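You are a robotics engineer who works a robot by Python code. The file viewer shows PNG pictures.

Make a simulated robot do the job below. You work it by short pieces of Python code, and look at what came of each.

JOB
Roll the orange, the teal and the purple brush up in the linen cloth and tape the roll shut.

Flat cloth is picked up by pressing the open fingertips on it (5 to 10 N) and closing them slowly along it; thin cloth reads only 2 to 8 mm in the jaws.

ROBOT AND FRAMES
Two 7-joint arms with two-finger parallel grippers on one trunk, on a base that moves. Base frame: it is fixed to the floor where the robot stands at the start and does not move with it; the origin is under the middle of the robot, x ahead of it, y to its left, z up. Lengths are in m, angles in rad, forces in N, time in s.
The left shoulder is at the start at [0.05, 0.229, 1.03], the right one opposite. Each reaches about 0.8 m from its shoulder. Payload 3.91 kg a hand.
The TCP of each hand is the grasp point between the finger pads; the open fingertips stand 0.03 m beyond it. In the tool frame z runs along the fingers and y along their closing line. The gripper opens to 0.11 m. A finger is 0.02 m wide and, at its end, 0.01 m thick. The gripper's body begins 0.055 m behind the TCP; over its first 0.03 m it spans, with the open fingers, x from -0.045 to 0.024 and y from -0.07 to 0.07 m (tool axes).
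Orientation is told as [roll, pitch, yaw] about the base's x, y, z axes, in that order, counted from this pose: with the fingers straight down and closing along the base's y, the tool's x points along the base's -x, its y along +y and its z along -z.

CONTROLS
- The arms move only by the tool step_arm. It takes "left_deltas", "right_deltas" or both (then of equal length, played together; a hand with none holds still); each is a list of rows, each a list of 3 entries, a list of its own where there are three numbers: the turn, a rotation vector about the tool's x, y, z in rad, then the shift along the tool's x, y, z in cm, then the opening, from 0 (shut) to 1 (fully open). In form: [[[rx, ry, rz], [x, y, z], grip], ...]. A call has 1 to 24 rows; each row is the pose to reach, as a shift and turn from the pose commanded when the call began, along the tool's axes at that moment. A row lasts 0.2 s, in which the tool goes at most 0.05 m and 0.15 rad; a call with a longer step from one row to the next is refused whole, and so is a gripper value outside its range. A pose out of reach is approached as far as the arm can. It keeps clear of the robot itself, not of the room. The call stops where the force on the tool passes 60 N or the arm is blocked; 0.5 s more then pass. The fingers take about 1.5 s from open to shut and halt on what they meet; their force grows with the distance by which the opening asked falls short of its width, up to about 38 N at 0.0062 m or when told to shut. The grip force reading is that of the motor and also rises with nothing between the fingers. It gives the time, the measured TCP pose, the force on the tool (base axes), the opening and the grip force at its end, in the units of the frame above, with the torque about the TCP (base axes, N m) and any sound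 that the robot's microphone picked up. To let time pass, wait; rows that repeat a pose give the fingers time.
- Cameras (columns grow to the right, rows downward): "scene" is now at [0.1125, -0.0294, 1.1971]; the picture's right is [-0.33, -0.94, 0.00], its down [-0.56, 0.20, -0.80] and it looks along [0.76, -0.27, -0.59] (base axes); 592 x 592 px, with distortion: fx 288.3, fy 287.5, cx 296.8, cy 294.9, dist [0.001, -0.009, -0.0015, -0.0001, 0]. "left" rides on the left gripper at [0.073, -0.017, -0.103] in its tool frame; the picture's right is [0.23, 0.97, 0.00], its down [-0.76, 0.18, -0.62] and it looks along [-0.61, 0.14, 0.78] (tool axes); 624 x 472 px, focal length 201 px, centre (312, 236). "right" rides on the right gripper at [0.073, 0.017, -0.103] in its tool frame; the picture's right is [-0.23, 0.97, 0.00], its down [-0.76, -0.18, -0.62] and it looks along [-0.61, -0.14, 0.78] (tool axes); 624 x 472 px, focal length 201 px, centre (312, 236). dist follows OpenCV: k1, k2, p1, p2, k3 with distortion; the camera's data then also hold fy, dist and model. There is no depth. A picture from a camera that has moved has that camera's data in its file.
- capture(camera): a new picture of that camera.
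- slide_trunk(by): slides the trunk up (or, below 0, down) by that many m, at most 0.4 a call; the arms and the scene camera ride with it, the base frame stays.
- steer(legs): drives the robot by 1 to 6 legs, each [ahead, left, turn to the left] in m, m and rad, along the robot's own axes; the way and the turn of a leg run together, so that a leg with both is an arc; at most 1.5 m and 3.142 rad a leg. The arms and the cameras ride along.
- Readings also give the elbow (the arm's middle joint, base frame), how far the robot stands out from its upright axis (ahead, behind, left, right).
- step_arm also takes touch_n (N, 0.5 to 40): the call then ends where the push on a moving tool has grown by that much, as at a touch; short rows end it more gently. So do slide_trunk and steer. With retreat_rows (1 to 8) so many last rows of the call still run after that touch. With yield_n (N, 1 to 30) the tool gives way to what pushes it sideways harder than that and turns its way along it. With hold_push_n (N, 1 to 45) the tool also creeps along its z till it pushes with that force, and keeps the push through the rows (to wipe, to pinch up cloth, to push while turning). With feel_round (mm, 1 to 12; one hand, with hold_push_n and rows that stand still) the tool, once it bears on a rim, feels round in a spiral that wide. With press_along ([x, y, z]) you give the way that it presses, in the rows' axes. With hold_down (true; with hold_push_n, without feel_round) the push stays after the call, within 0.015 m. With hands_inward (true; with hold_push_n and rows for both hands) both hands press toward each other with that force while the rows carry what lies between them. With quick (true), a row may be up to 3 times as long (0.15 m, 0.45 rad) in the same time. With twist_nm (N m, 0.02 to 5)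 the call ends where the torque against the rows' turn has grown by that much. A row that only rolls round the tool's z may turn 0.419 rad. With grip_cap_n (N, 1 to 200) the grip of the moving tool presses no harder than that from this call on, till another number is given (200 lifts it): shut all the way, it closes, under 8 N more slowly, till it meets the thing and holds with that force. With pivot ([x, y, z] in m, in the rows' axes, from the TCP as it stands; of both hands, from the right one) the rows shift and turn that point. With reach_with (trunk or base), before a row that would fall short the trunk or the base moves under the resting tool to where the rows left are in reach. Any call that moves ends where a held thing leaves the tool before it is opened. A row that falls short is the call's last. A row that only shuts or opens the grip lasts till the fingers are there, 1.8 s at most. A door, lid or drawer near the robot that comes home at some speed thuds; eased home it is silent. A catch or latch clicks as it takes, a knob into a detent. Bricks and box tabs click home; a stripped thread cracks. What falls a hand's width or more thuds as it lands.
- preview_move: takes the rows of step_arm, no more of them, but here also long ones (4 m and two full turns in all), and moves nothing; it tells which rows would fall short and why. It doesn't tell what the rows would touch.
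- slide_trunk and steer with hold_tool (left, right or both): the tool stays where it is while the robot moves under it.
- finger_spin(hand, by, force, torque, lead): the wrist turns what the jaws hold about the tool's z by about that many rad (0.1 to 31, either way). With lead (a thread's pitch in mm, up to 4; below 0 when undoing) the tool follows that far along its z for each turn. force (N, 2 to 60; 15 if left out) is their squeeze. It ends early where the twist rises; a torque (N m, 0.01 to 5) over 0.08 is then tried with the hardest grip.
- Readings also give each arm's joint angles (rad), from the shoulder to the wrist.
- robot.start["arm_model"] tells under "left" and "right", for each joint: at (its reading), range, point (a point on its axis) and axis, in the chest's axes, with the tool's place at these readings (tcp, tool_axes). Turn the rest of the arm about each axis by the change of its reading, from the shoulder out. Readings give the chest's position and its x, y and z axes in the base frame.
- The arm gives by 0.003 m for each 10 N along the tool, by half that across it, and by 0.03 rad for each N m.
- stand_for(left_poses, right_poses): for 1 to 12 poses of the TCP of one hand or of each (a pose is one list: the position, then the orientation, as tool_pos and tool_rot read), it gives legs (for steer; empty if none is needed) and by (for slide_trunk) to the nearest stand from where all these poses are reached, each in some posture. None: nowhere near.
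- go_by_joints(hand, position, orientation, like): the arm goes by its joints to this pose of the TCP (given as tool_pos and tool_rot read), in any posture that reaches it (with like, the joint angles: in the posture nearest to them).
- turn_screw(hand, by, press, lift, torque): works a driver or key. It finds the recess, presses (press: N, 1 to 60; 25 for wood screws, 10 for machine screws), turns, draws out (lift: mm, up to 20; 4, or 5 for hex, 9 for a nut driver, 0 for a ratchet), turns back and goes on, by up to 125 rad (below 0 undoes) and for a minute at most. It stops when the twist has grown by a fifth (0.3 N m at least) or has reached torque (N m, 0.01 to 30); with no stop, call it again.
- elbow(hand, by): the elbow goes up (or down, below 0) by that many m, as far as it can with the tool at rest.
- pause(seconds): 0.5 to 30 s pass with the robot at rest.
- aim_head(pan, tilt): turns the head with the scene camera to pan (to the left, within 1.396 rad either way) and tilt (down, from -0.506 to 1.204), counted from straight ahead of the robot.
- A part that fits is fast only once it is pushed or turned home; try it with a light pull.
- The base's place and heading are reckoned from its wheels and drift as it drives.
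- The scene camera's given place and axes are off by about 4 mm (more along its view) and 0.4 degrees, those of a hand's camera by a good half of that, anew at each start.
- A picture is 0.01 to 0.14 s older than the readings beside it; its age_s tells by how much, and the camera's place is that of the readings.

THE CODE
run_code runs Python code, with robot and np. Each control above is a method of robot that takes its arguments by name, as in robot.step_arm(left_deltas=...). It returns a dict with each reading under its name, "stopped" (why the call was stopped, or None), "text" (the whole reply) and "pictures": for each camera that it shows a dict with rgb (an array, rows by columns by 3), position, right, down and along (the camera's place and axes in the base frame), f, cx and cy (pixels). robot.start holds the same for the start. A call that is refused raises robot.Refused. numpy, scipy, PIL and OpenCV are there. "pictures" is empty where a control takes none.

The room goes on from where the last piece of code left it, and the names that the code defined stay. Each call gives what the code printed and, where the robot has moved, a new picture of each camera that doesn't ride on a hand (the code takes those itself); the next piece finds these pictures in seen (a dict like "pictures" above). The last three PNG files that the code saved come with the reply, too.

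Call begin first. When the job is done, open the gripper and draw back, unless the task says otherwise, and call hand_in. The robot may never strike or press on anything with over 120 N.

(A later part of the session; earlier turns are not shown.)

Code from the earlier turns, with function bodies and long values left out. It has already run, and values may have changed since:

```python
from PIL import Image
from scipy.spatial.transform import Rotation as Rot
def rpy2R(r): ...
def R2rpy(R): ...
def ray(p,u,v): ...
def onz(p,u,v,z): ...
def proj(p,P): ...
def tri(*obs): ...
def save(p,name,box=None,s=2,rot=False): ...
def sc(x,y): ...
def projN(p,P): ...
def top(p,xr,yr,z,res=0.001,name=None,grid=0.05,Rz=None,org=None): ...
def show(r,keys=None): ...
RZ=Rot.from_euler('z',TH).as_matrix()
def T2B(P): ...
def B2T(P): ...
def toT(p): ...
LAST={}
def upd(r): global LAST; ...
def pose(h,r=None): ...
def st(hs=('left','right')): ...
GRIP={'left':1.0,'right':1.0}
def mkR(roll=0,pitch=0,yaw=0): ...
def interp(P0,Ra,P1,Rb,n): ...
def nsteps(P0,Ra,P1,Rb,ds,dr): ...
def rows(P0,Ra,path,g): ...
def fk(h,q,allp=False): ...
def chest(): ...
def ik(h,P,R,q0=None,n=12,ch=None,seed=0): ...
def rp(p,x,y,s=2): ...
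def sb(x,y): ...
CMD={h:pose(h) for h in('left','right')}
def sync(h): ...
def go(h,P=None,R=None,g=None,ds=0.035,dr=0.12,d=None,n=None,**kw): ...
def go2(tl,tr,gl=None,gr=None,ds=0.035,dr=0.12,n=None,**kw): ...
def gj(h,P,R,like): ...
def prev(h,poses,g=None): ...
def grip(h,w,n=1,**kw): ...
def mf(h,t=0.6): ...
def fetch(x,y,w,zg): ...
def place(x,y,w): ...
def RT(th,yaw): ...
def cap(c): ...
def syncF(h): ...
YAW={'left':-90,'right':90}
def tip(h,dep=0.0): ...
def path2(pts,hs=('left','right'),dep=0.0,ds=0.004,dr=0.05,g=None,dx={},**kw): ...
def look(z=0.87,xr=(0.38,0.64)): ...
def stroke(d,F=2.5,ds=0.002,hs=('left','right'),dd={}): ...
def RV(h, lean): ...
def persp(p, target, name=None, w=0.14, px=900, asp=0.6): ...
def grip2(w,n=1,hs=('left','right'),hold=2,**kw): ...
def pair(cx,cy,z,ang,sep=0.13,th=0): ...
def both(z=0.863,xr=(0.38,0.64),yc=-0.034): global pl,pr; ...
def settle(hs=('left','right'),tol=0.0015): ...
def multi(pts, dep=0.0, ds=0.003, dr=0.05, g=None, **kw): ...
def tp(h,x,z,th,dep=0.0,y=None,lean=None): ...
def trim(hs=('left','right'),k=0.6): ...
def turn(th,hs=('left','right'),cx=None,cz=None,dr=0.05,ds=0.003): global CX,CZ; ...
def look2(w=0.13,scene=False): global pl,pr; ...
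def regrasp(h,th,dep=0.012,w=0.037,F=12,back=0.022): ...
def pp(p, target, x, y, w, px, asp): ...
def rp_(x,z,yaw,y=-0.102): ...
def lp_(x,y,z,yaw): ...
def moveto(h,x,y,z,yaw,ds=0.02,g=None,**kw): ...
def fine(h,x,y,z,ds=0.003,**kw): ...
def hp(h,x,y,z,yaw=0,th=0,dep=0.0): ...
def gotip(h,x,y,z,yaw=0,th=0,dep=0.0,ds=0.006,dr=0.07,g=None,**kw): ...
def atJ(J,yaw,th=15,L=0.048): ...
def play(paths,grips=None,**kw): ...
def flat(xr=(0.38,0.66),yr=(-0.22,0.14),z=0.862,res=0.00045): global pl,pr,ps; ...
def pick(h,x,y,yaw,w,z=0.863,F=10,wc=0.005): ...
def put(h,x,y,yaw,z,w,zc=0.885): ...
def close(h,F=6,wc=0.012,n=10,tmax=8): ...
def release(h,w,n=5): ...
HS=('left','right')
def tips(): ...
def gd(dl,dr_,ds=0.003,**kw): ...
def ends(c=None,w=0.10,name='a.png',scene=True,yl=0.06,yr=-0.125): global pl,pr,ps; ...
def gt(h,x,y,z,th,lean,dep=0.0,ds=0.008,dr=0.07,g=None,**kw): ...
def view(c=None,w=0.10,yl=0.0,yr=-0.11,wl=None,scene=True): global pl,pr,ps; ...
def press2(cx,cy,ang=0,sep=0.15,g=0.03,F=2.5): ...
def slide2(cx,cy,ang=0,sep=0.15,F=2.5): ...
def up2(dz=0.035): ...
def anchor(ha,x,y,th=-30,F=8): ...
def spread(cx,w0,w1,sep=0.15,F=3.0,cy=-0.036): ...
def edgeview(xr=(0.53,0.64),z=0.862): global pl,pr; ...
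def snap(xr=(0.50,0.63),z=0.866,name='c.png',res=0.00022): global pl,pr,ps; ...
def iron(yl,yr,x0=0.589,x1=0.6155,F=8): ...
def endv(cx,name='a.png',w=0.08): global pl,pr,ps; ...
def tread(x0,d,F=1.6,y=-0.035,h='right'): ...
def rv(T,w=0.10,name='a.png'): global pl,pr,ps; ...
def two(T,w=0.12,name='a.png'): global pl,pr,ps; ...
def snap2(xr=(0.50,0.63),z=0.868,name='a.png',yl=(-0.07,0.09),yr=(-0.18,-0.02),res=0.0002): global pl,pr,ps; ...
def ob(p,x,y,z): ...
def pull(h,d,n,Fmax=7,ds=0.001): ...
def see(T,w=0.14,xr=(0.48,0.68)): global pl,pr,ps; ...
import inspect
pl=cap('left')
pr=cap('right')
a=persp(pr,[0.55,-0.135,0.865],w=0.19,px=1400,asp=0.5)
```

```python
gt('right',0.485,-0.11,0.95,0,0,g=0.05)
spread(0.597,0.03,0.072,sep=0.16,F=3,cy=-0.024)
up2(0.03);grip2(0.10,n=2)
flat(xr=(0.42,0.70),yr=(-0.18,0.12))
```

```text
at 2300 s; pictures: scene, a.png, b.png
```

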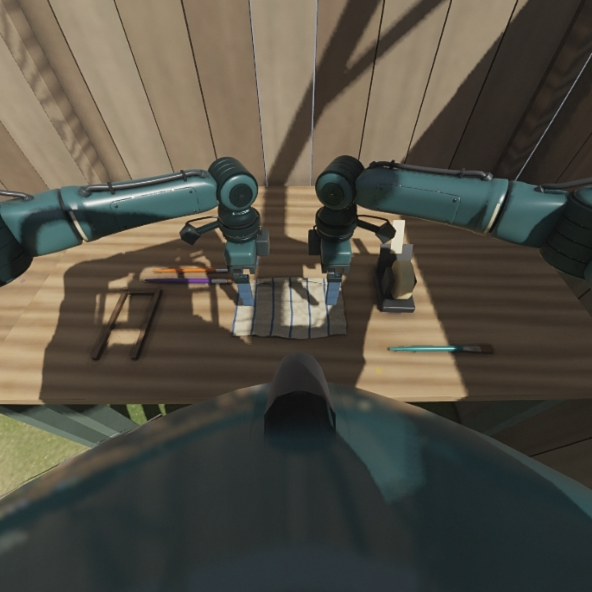

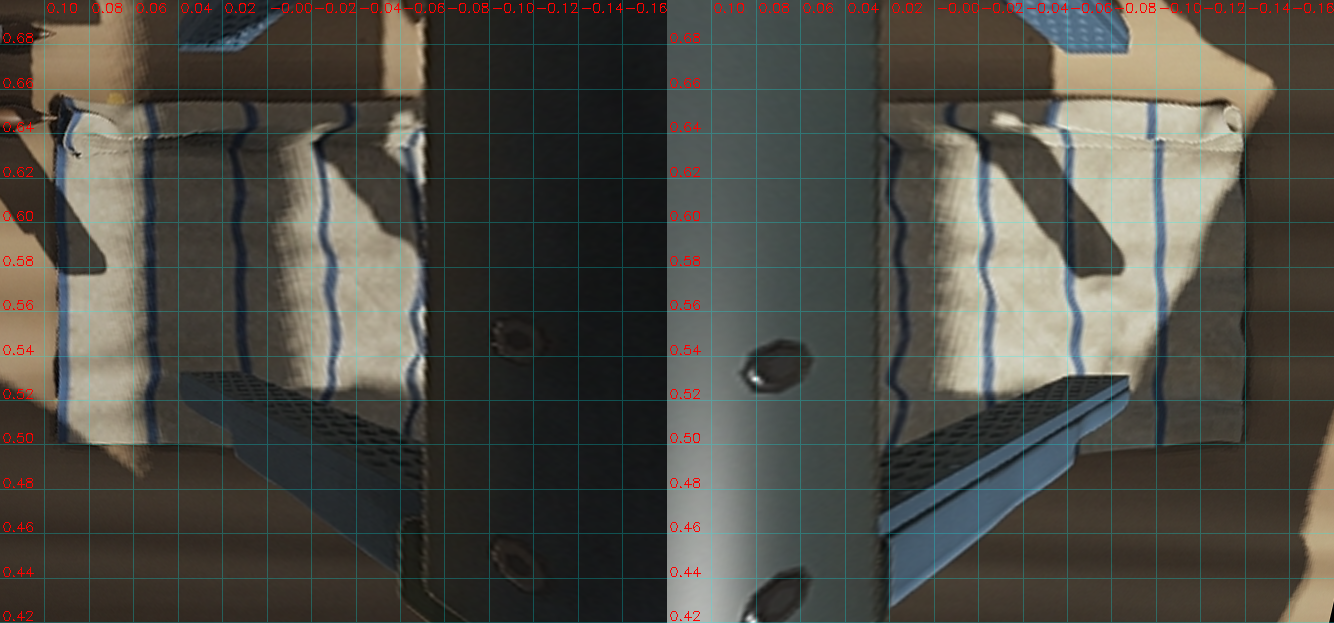

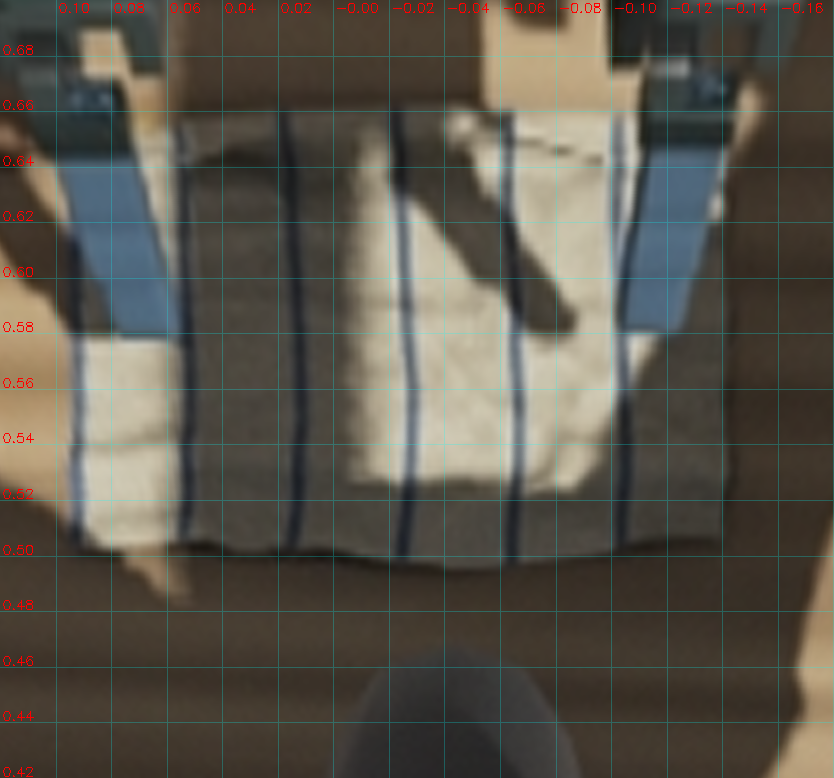

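```python
press2(0.565,-0.021,g=0.088,sep=0.18,F=6)
grip2(0.102,n=10,hold=4,hold_push_n=6)
for h in HS: syncF(h)
slide2(0.530,-0.026,0,sep=0.18,F=3)
up2(0.05)
gt('left',0.585,0.08,0.925,0,45,g=0.105);settle(['left'])
pl=cap('left')
persp(pl,[0.575,0.08,0.865],'c.png',w=0.15,px=1400,asp=0.55)
gt('left',0.53,0.06,0.94,0,0,g=0.105);gt('right',0.53,-0.115,0.94,0,0,g=0.105);settle()
flat(xr=(0.42,0.68),yr=(-0.18,0.12))
```

```text
at 2321 s; pictures: scene, c.png, a.png, b.png
```

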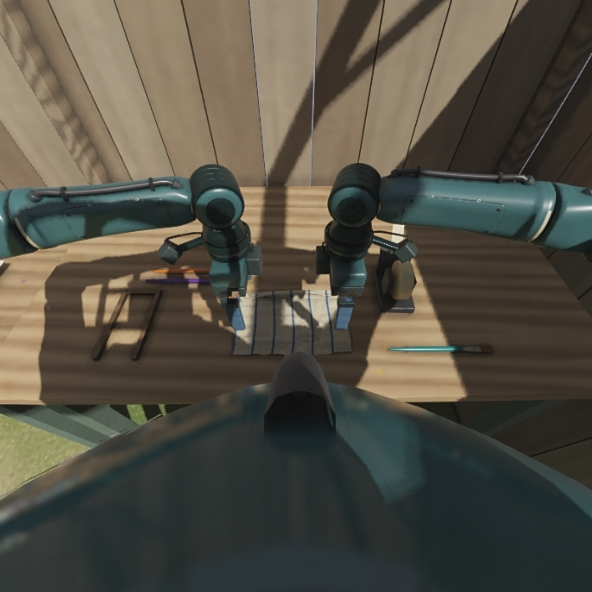

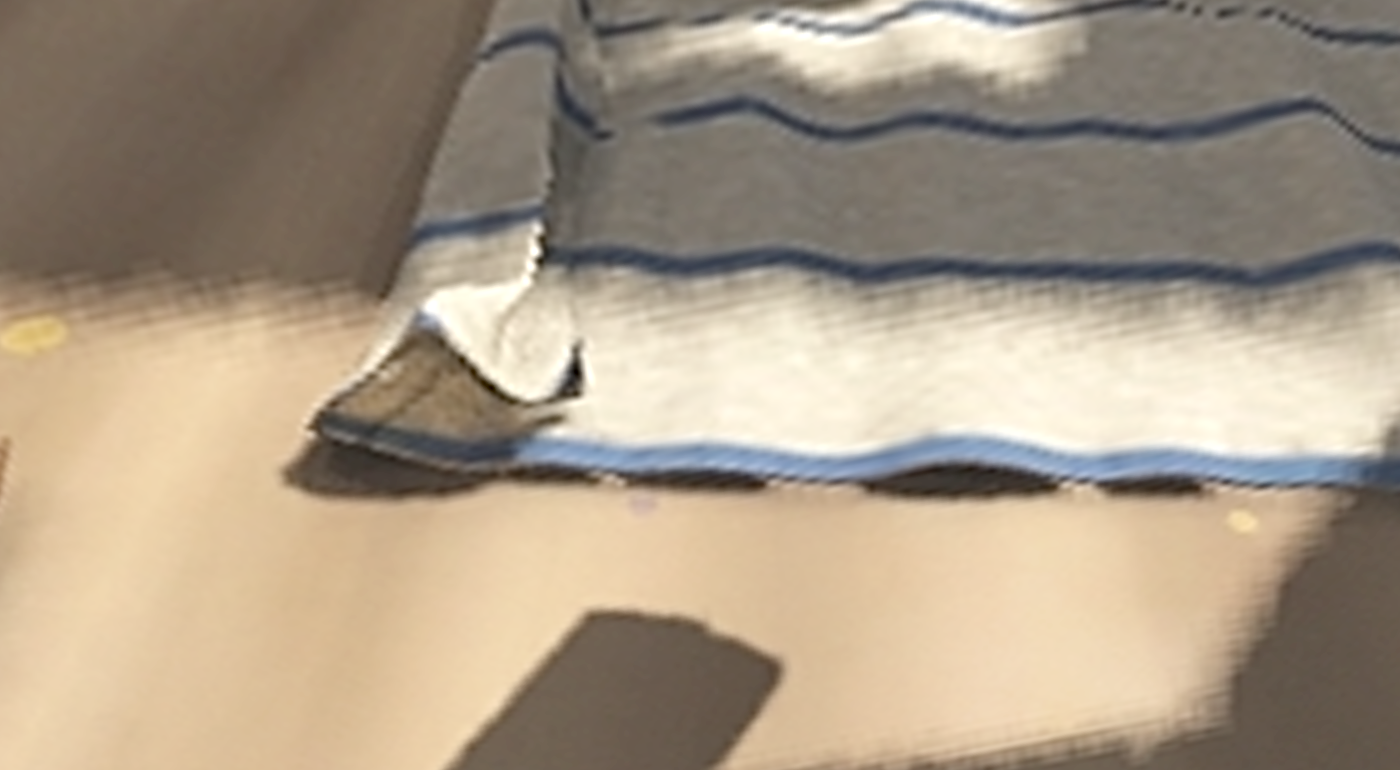

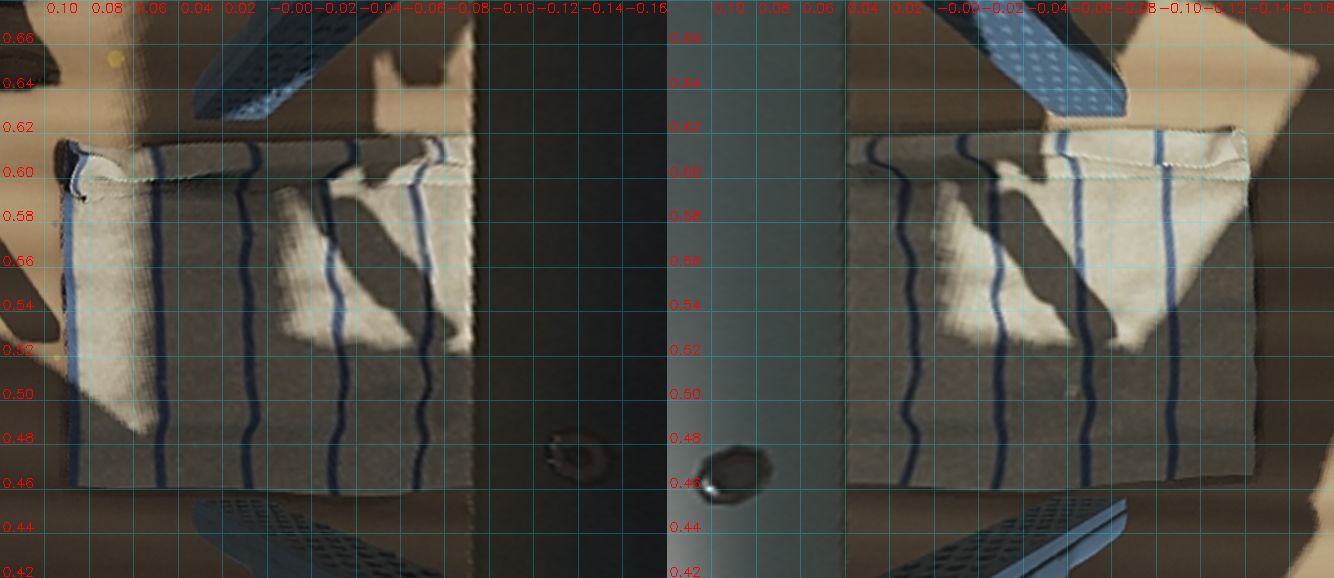

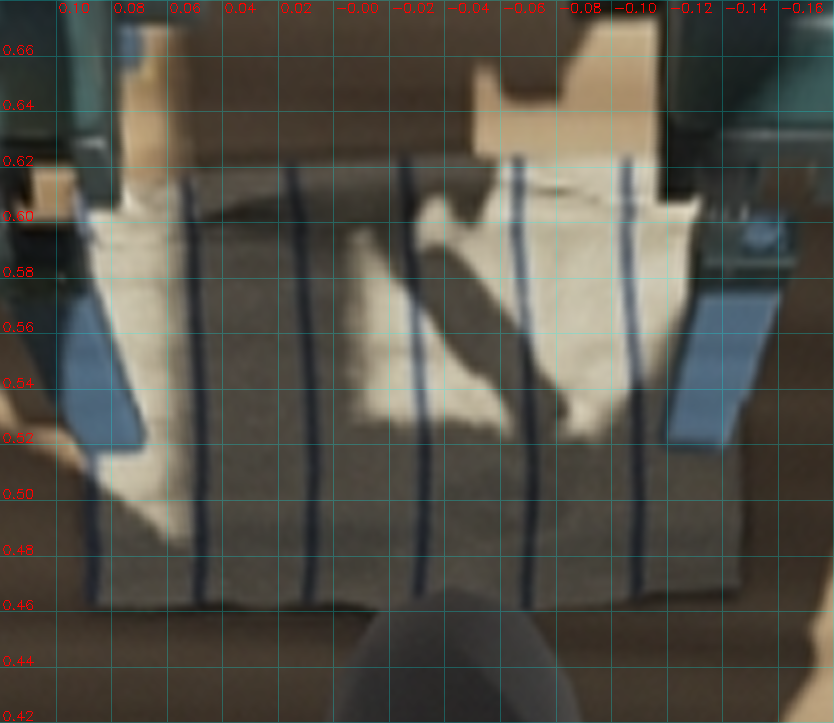

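```python
def cop(h):
    r=upd(robot.pause(seconds=0.6));F=RZ.T@LAST[h+'_force'];M=RZ.T@LAST[h+'_torque'] if h+'_torque' in LAST else None
    return F,M
print([k for k in LAST if 'left' in k])
cxl,cxr=0.584,0.590
go2(tp('left',cxl,0.895,-4,y=0.058),tp('right',cxr,0.895,-4,y=-0.112),gl=0.03/0.11,gr=0.03/0.11,ds=0.015,grip_cap_n=200);settle();trim(k=0.7)
b={h:cop(h) for h in HS}
gd([0,0,0.870-tip('left')[2]],[0,0,0.870-tip('right')[2]],ds=0.005)
play({h:[CMD[h]]*12 for h in HS},hold_push_n=8)
for h in HS: syncF(h)
for h in HS:
    F,M=cop(h);print(h,tip(h),F-b[h][0],M-b[h][1])
```

```text
['left_tool_pos', 'left_tool_rot', 'left_force', 'left_mean force', 'left_moment', 'left_opening', 'left_gripper_force', 'left_joint angles', 'left_elbow', 'trunk travel left (down, up)', "left joints allow a turn about the tool's z of", 'stopped in row 16 (left hand)', 'stopped in row 6 (left hand)', 'stopped in row 2 (left hand)', 'stopped in row 9 (left hand)', 'left hand out of reach, approached as far as the arm can', 'stopped in row 5 (left hand)', 'stopped in row 3 (left hand)', 'stopped in row 1 (left hand)', 'stopped in row 7 (left hand)', 'stopped in row 8 (left hand)']
Traceback (most recent call last):
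  File "code245", line 12, in <module>
    F,M=cop(h);print(h,tip(h),F-b[h][0],M-b[h][1])
                                        ~^~~~~~~~
TypeError: unsupported operand type(s) for -: 'NoneType' and 'NoneType'
at 2329 s; pictures: scene
```

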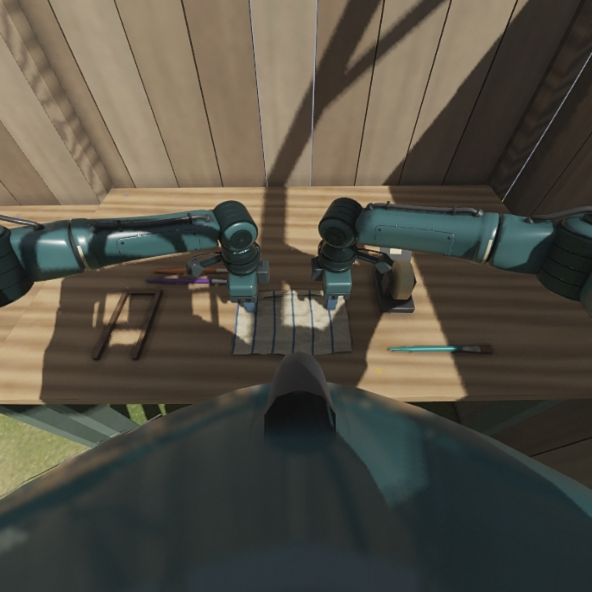

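```python
def cop(h):
    upd(robot.pause(seconds=0.6));F=RZ.T@np.array(LAST[h+'_force']);M=RZ.T@np.array(LAST[h+'_moment'])
    # x offset of centre of pressure from tip centre
    r=tip(h)-pose(h)[0];Mt=M-np.cross(r,F)
    return F.round(1),M.round(3),round(-Mt[1]/F[2],4)
for h in HS: print(h,tip(h),cop(h),cop(h))
```

```text
left [0.5859 0.0583 0.8631] (array([-0. ,  2.1,  7.8]), array([ 0.055,  0.184, -0.02 ]), np.float64(-0.0255)) (array([-0.7,  1.6,  8.2]), array([ 0.004,  0.184, -0.03 ]), np.float64(-0.0218))
right [ 0.5898 -0.1108  0.862 ] (array([ 0.2, -0.6,  7.9]), array([-0.043,  0.165,  0.01 ]), np.float64(-0.0236)) (array([-1.3, -1.1,  7.6]), array([-0.   ,  0.153,  0.03 ]), np.float64(-0.0169))
at 2331 s; pictures: scene
```

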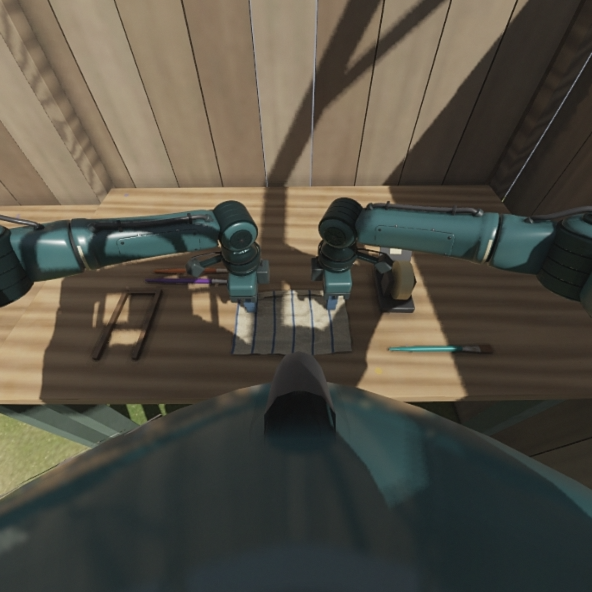

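```python
def tilt(dth,F=8,n=6,w=None):
    P={}
    for h in dth:
        p,R=CMD[h];t=p+0.03*R[:,2];L=[]
        for k in range(1,n+1):
            R2=Rot.from_euler('y',np.radians(dth[h]*min(1,k/(n-2)))).as_matrix()@R;L.append((t-0.03*R2[:,2],R2))
        P[h]=L
    G=None if w is None else {h:[GRIP[h]+(w/0.11-GRIP[h])*min(1,(k+1)/(n-2)) for k in range(n)] for h in dth}
    play(P,G,hold_push_n=F)
    for h in dth: syncF(h)
def TH(h):
    z=pose(h)[1][:,2];return round(np.degrees(np.arctan2(-z[0],-z[2])),2)
for it in range(4):
    c={h:np.mean([cop(h)[2] for _ in range(2)]) for h in HS};print(c,{h:TH(h) for h in HS},tips())
    d={h:(0.9 if c[h]<-0.013 else 0) for h in HS}
    if not any(d.values()): break
    tilt(d)
```

```text
{'left': np.float64(-0.026000000000000002), 'right': np.float64(-0.0175)} {'left': np.float64(-3.84), 'right': np.float64(-3.78)} {'left': array([0.5859, 0.0583, 0.8631]), 'right': array([ 0.5898, -0.1108,  0.862 ])}
{'left': np.float64(-0.025099999999999997), 'right': np.float64(-0.0231)} {'left': np.float64(-3.27), 'right': np.float64(-3.04)} {'left': array([0.5858, 0.0583, 0.8627]), 'right': array([ 0.5898, -0.1107,  0.8616])}
{'left': np.float64(-0.022850000000000002), 'right': np.float64(-0.01845)} {'left': np.float64(-2.12), 'right': np.float64(-2.01)} {'left': array([0.5852, 0.0581, 0.8611]), 'right': array([ 0.5914, -0.1121,  0.8617])}
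{'left': np.float64(-0.0149), 'right': np.float64(-0.0103)} {'left': np.float64(-1.72), 'right': np.float64(-1.66)} {'left': array([0.5852, 0.0579, 0.8609]), 'right': array([ 0.5915, -0.1121,  0.8615])}
at 2347 s; pictures: scene
```

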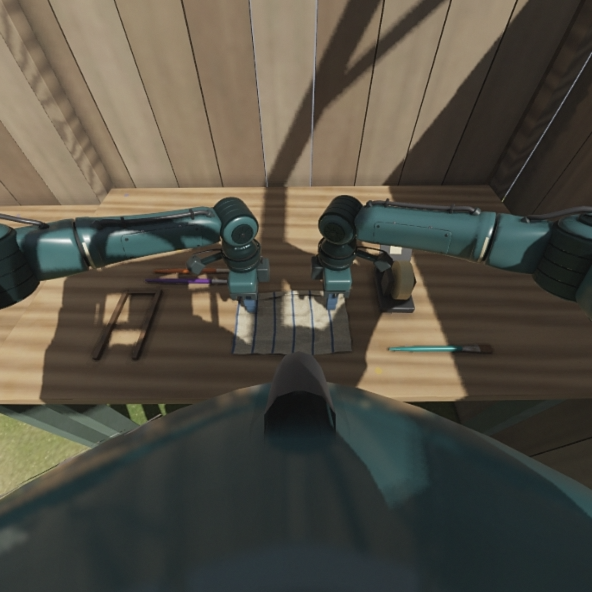

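```python
print({h:TH(h) for h in HS},[cop(h) for h in HS])
tilt({h:-0.8-TH(h) for h in HS},n=12,w=0.05);print({h:TH(h) for h in HS},[cop(h) for h in HS],[LAST[h+'_opening'] for h in HS])
tilt({h:-0.5-TH(h) for h in HS},n=12,w=0.068);print({h:TH(h) for h in HS},[cop(h) for h in HS],[LAST[h+'_opening'] for h in HS])
up2(0.03)
go2(tp('left',0.57,0.93,0,y=0.065),tp('right',0.57,0.93,0,y=-0.12),gl=0.95,gr=0.95,ds=0.015);settle()
flat(xr=(0.42,0.68),yr=(-0.18,0.12))
```

```text
{'left': np.float64(-1.09), 'right': np.float64(-1.66)} [(array([-1.1,  0.6,  9.5]), array([ 0.006, -0.08 , -0.01 ]), np.float64(0.0115)), (array([ 0.1, -0.3,  7.6]), array([-0.014,  0.12 ,  0.   ]), np.float64(-0.0169))]
{'left': np.float64(-0.63), 'right': np.float64(-0.34)} [(array([-2. , -0.1,  7.8]), array([ 0.006, -0.131, -0.02 ]), np.float64(0.0243)), (array([ 0.6, -0.4,  6.9]), array([-0.01 ,  0.151,  0.03 ]), np.float64(-0.0246))] [0.0495, 0.0494]
{'left': np.float64(-0.34), 'right': np.float64(-0.23)} [(array([-0.3,  0.8,  7.5]), array([-0.01 , -0.155, -0.01 ]), np.float64(0.0216)), (array([ 2. , -0.7,  7.7]), array([0.017, 0.269, 0.01 ]), np.float64(-0.0427))] [0.0665, 0.0673]
at 2359 s; pictures: scene, a.png, b.png
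```

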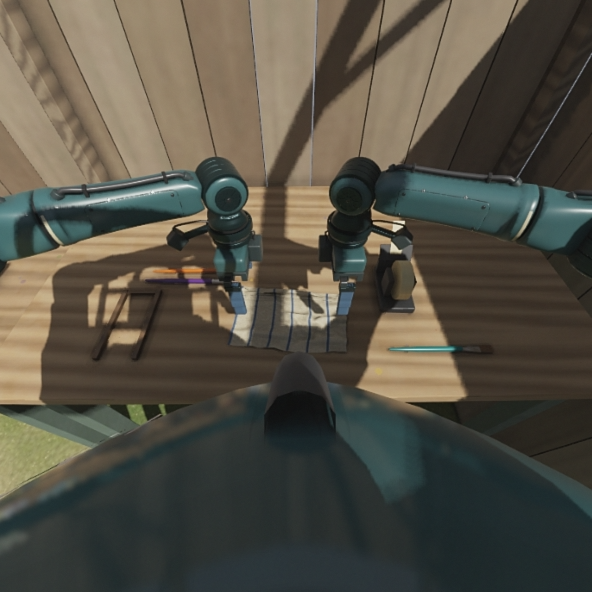

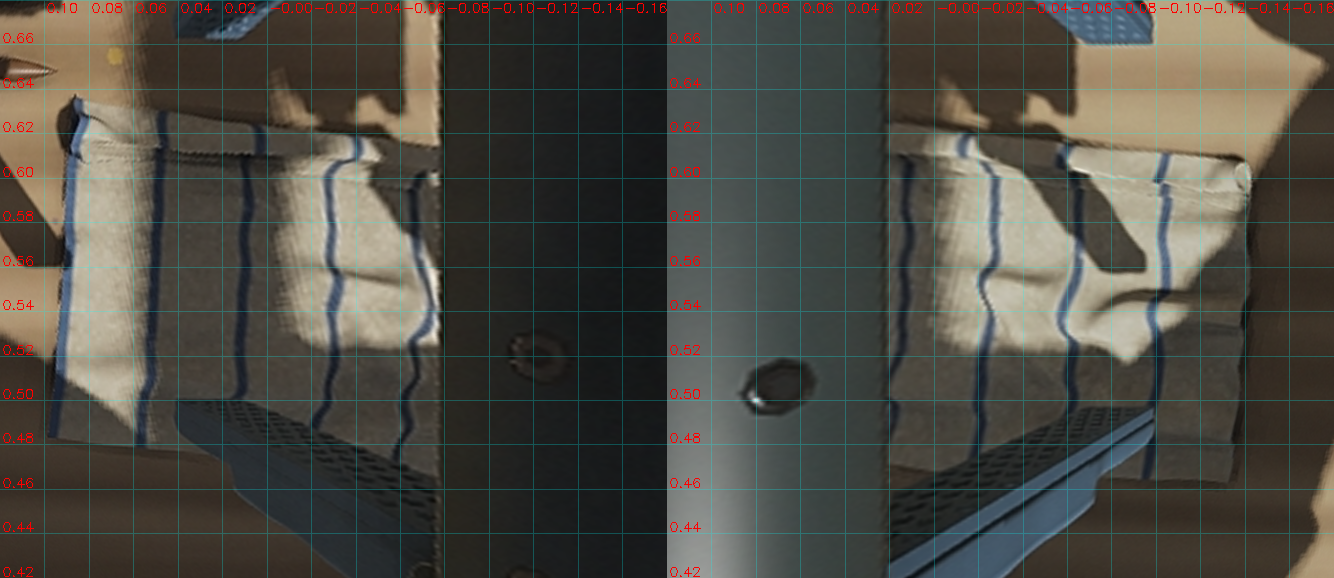

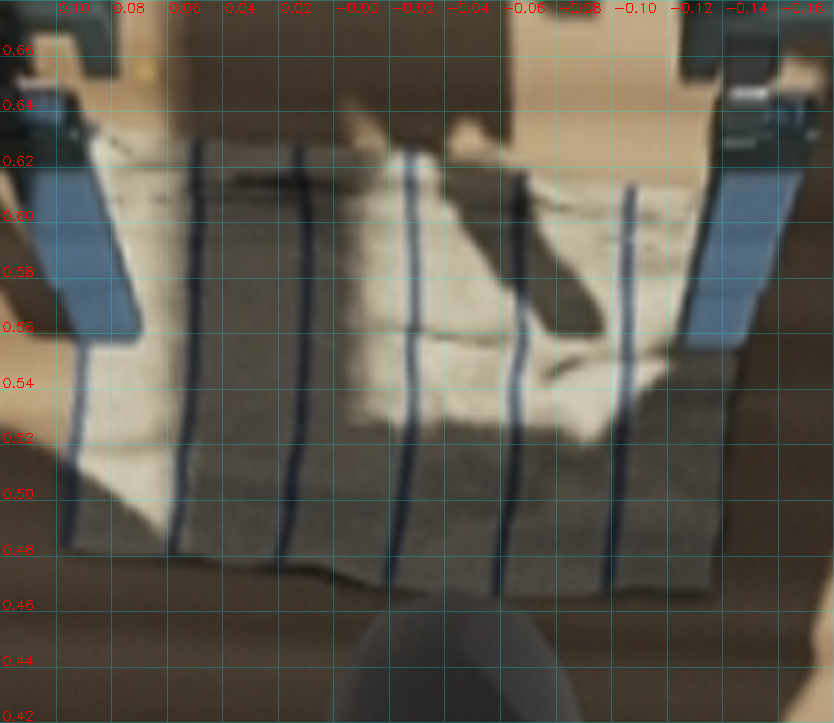

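```python
def plough(X,Y,w0=0.012,w1=0.06,dh=0.0025,F=7,n=18,s=1):
    # X: x of the pinning (near, if s=1) fingertip's outer corner
    hs=list(X)
    def ps_(h,w,z):
        th=-s*np.degrees(np.arctan(dh/(w+0.02)));P,R=tp(h,0,0,th,y=0,lean=0)
        ex=Rot.from_euler('y',np.radians(th)).as_matrix()[:,0]
        return P+np.array([X[h],Y[h],z])+s*ex*(w/2+0.01),R
    N=max(nsteps(*CMD[h],*ps_(h,w0,0.885),0.015,0.07) for h in hs)
    play({h:interp(*CMD[h],*ps_(h,w0,0.885),N) for h in hs},{h:w0/0.11 for h in hs},grip_cap_n=200);settle(hs)
    e={h:ps_(h,w0,0.885)[0]-pose(h)[0] for h in hs}
    play({h:interp(*CMD[h],ps_(h,w0,0.866)[0]+0.6*e[h]*[1,1,0],ps_(h,w0,0.866)[1],4) for h in hs})
    play({h:[CMD[h]]*10 for h in hs},hold_push_n=F)
    for h in hs: syncF(h)
    off={h:CMD[h][0]-ps_(h,w0,0.86)[0] for h in hs}
    W=[w0+(w1-w0)*min(1,(k+1)/n) for k in range(n+3)]
    play({h:[(ps_(h,w,0.86)[0]+off[h],ps_(h,w,0.86)[1]) for w in W] for h in hs},{h:[w/0.11 for w in W] for h in hs},hold_push_n=F)
    for h in hs: syncF(h)
    print({h:(tip(h),cop(h)) for h in hs})
    play({h:[(CMD[h][0]+[0,0,0.008*k],CMD[h][1]) for k in range(1,5)] for h in hs})
    for h in hs: sync(h)
plough({'left':0.572,'right':0.556},{'left':0.058,'right':-0.108},w1=0.062)
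go2(tp('left',0.58,0.93,0,y=0.065),tp('right',0.58,0.93,0,y=-0.12),gl=0.95,gr=0.95,ds=0.015);settle()
flat(xr=(0.44,0.70),yr=(-0.18,0.12))
```

```text
{'left': (array([0.6145, 0.0561, 0.8616]), (array([ 0.7, -1.3,  7.4]), array([-0.014,  0.222,  0.01 ]), np.float64(-0.0335))), 'right': (array([ 0.5971, -0.1061,  0.8625]), (array([-1.3, -0.6,  6.4]), array([-0.036,  0.329, -0.02 ]), np.float64(-0.0463)))}
at 2374 s; pictures: scene, a.png, b.png
```

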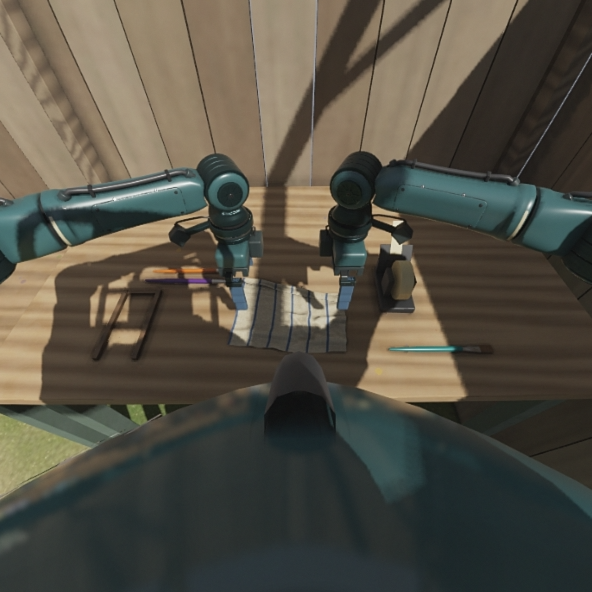

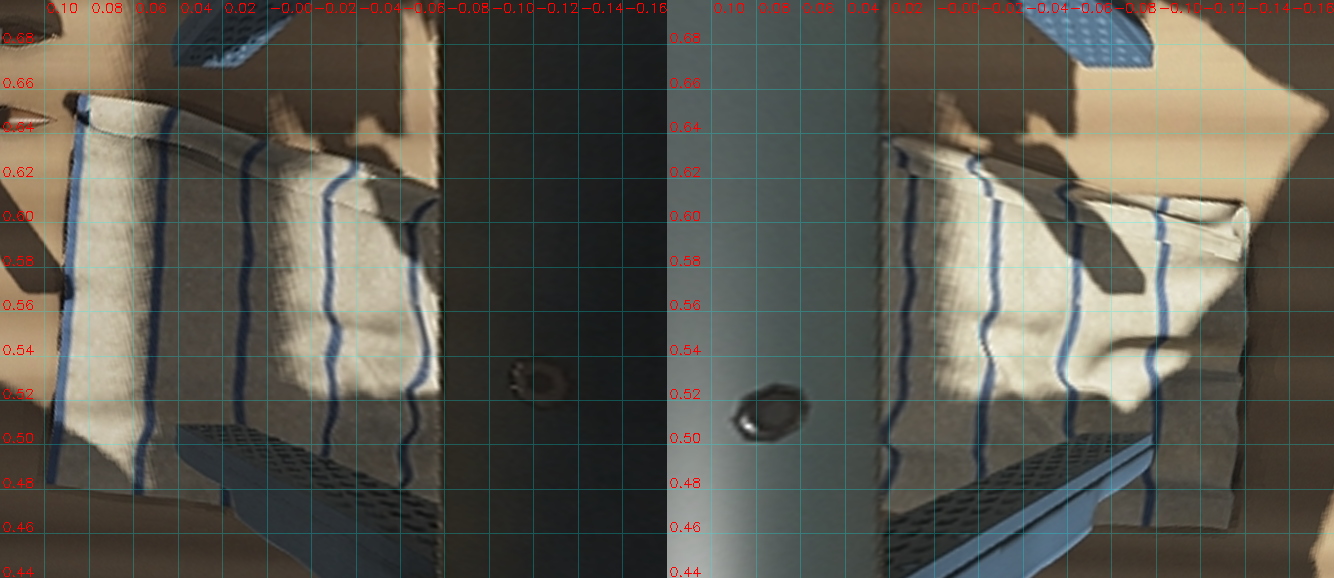

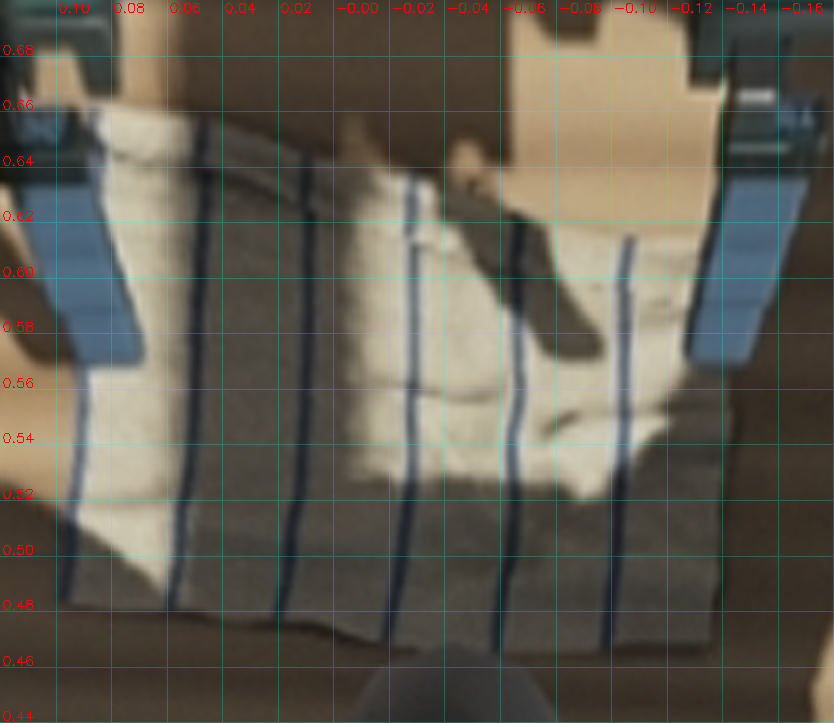

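```python
press2(0.505,-0.017,ang=-4.5,g=0.03,sep=0.17,F=3)
slide2(0.462,-0.026,0,sep=0.17,F=3)
up2(0.04)
go2(tp('left',0.555,0.93,0,y=0.065),tp('right',0.555,0.93,0,y=-0.12),gl=0.95,gr=0.95,ds=0.015);settle()
flat(xr=(0.40,0.66),yr=(-0.18,0.12))
ends(c=(0.585,0.864),w=0.09,name='c.png',scene=False,yl=0.05,yr=-0.11)
```

```text
at 2388 s; pictures: scene, a.png, b.png, c.png
```

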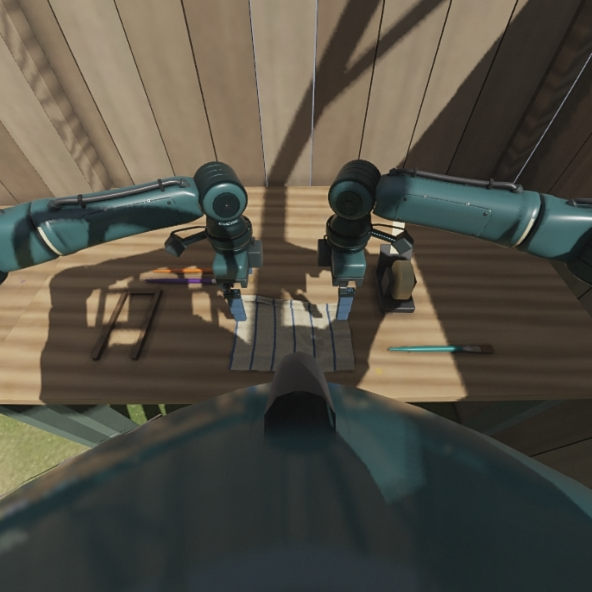

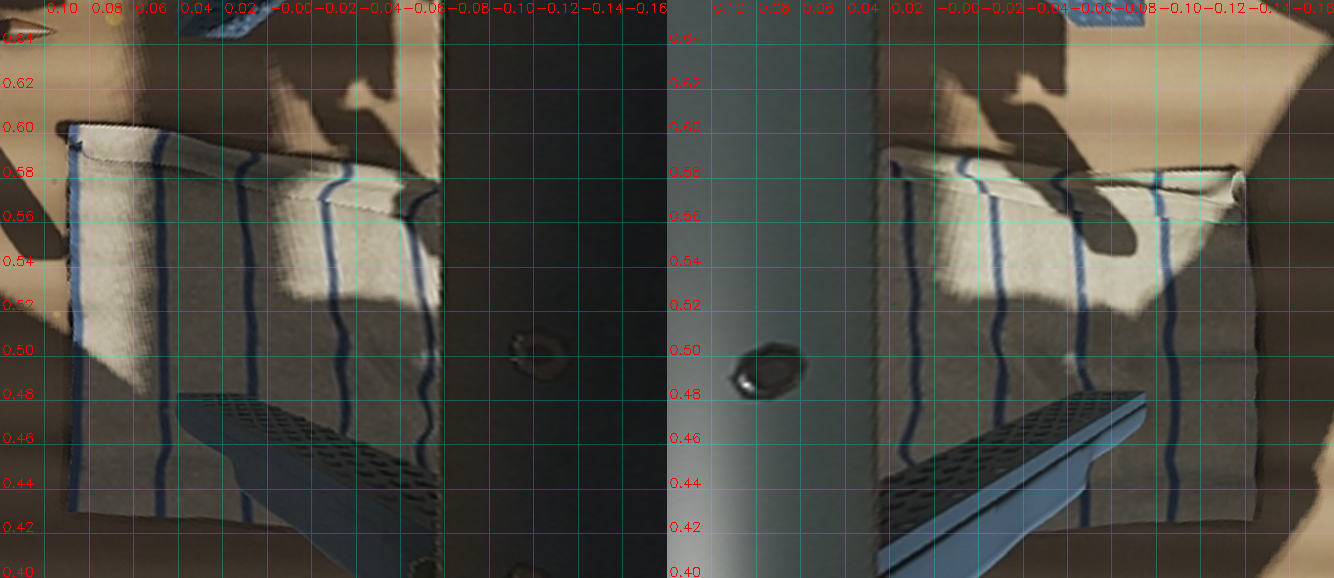

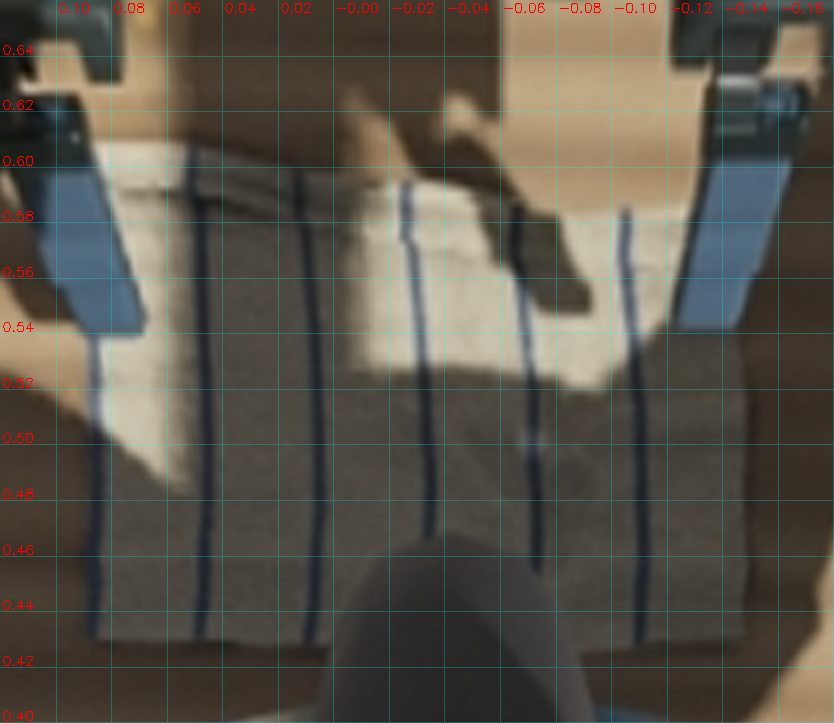

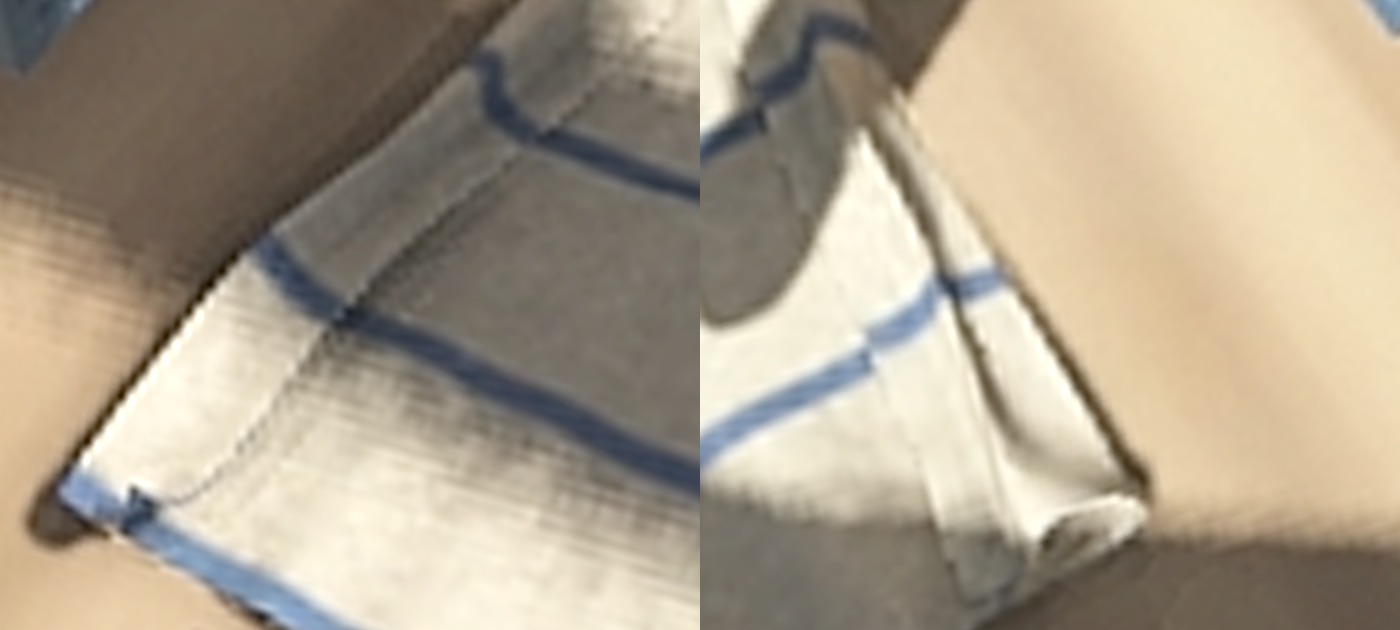

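```python
plough({'left':0.546,'right':0.528},{'left':0.046,'right':-0.092},w1=0.064,dh=0.0013)
go2(tp('left',0.565,0.93,0,y=0.065),tp('right',0.565,0.93,0,y=-0.12),gl=0.95,gr=0.95,ds=0.015);settle()
flat(xr=(0.42,0.68),yr=(-0.18,0.12))
ends(c=(0.595,0.864),w=0.10,name='c.png',scene=False,yl=0.04,yr=-0.10)
```

```text
{'left': (array([0.5866, 0.0439, 0.8619]), (array([-1.2,  0.7,  6.5]), array([ 0.045,  0.335, -0.02 ]), np.float64(-0.0465))), 'right': (array([ 0.569 , -0.0893,  0.8615]), (array([-0.9,  0.5,  5.2]), array([0.033, 0.19 , 0.   ]), np.float64(-0.0316)))}
at 2402 s; pictures: scene, a.png, b.png, c.png
```

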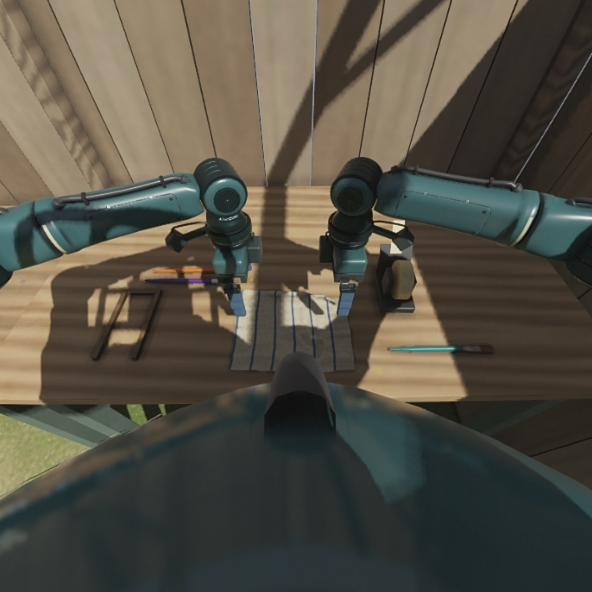

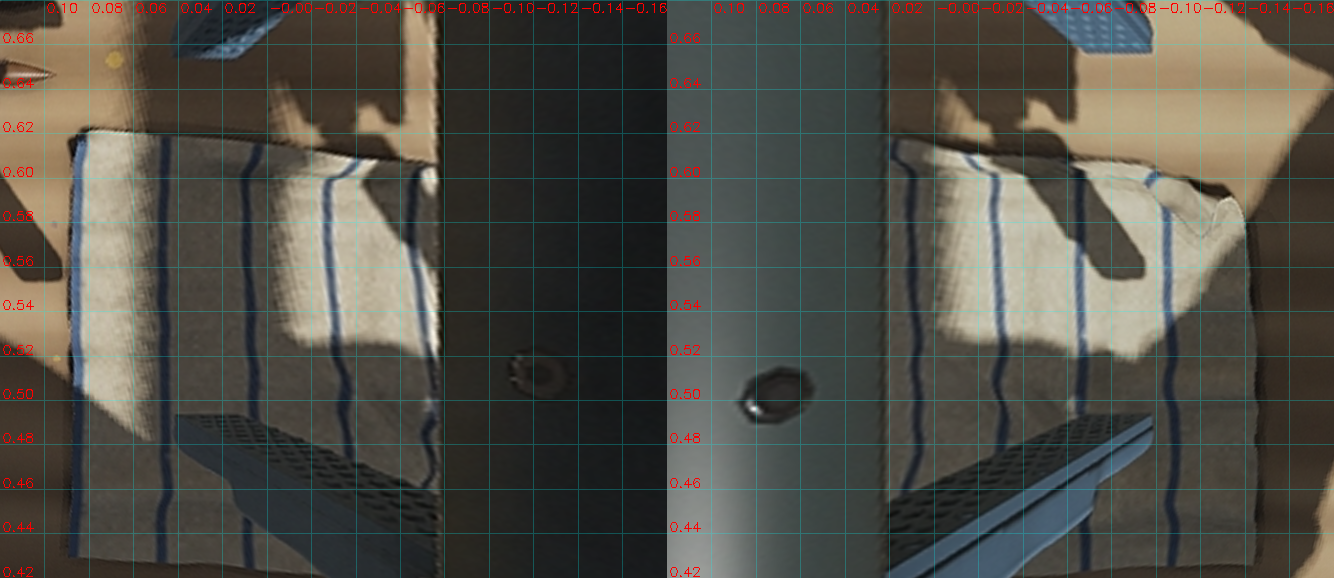

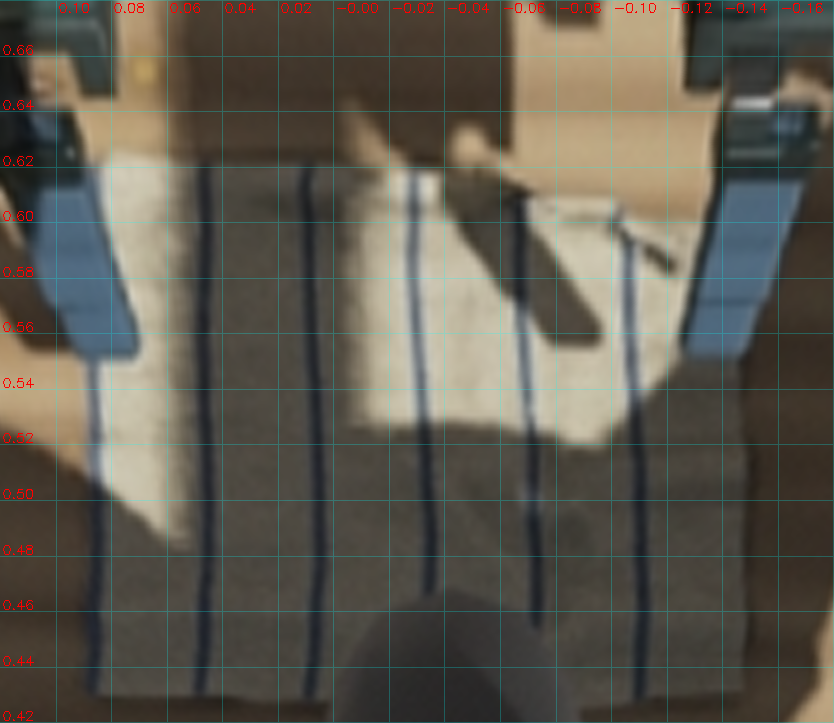

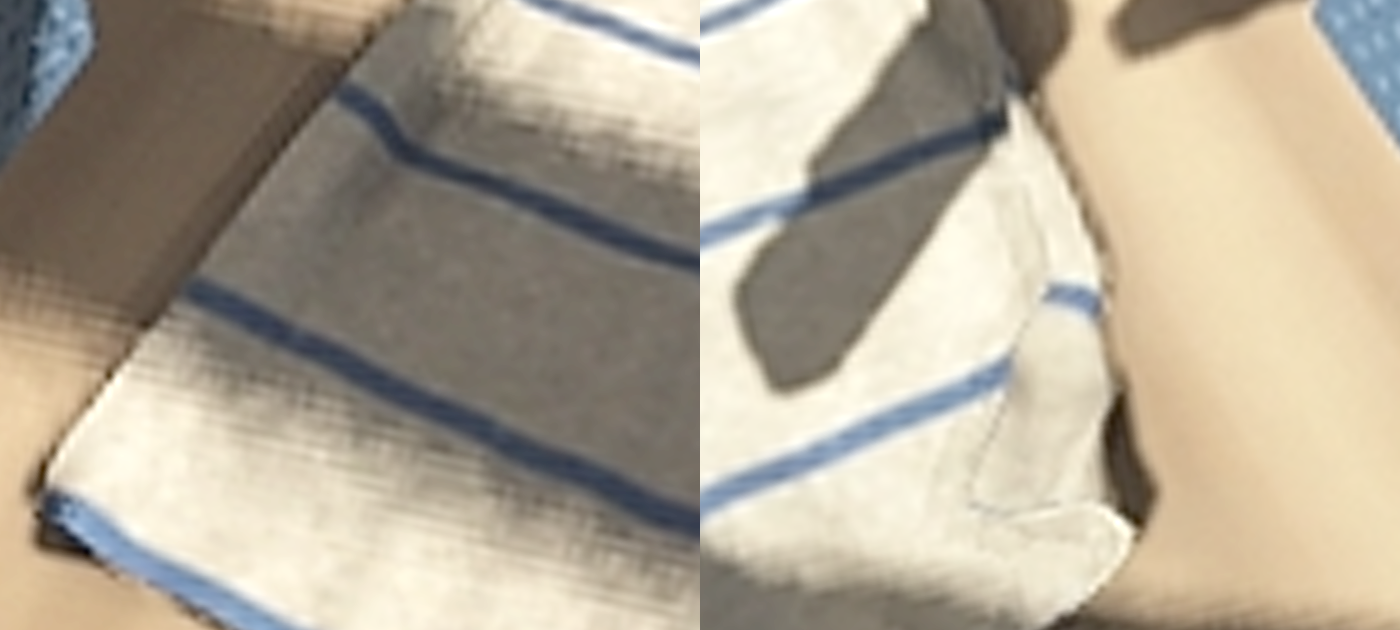

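```python
plough({'left':0.555,'right':0.536},{'left':0.018,'right':-0.116},w1=0.072,dh=0.0012)
go2(tp('left',0.575,0.93,0,y=0.065),tp('right',0.575,0.93,0,y=-0.12),gl=0.95,gr=0.95,ds=0.015);settle()
flat(xr=(0.42,0.68),yr=(-0.18,0.12))
ends(c=(0.605,0.864),w=0.10,name='c.png',scene=False,yl=0.03,yr=-0.10)
```

```text
{'left': (array([0.6002, 0.0169, 0.8618]), (array([-2. ,  0.5,  7.8]), array([ 0.041,  0.355, -0.03 ]), np.float64(-0.0378))), 'right': (array([ 0.5811, -0.1152,  0.8604]), (array([-1.4, -0.5,  7.2]), array([-0.041,  0.308, -0.01 ]), np.float64(-0.0369)))}
at 2416 s; pictures: scene, a.png, b.png, c.png
```

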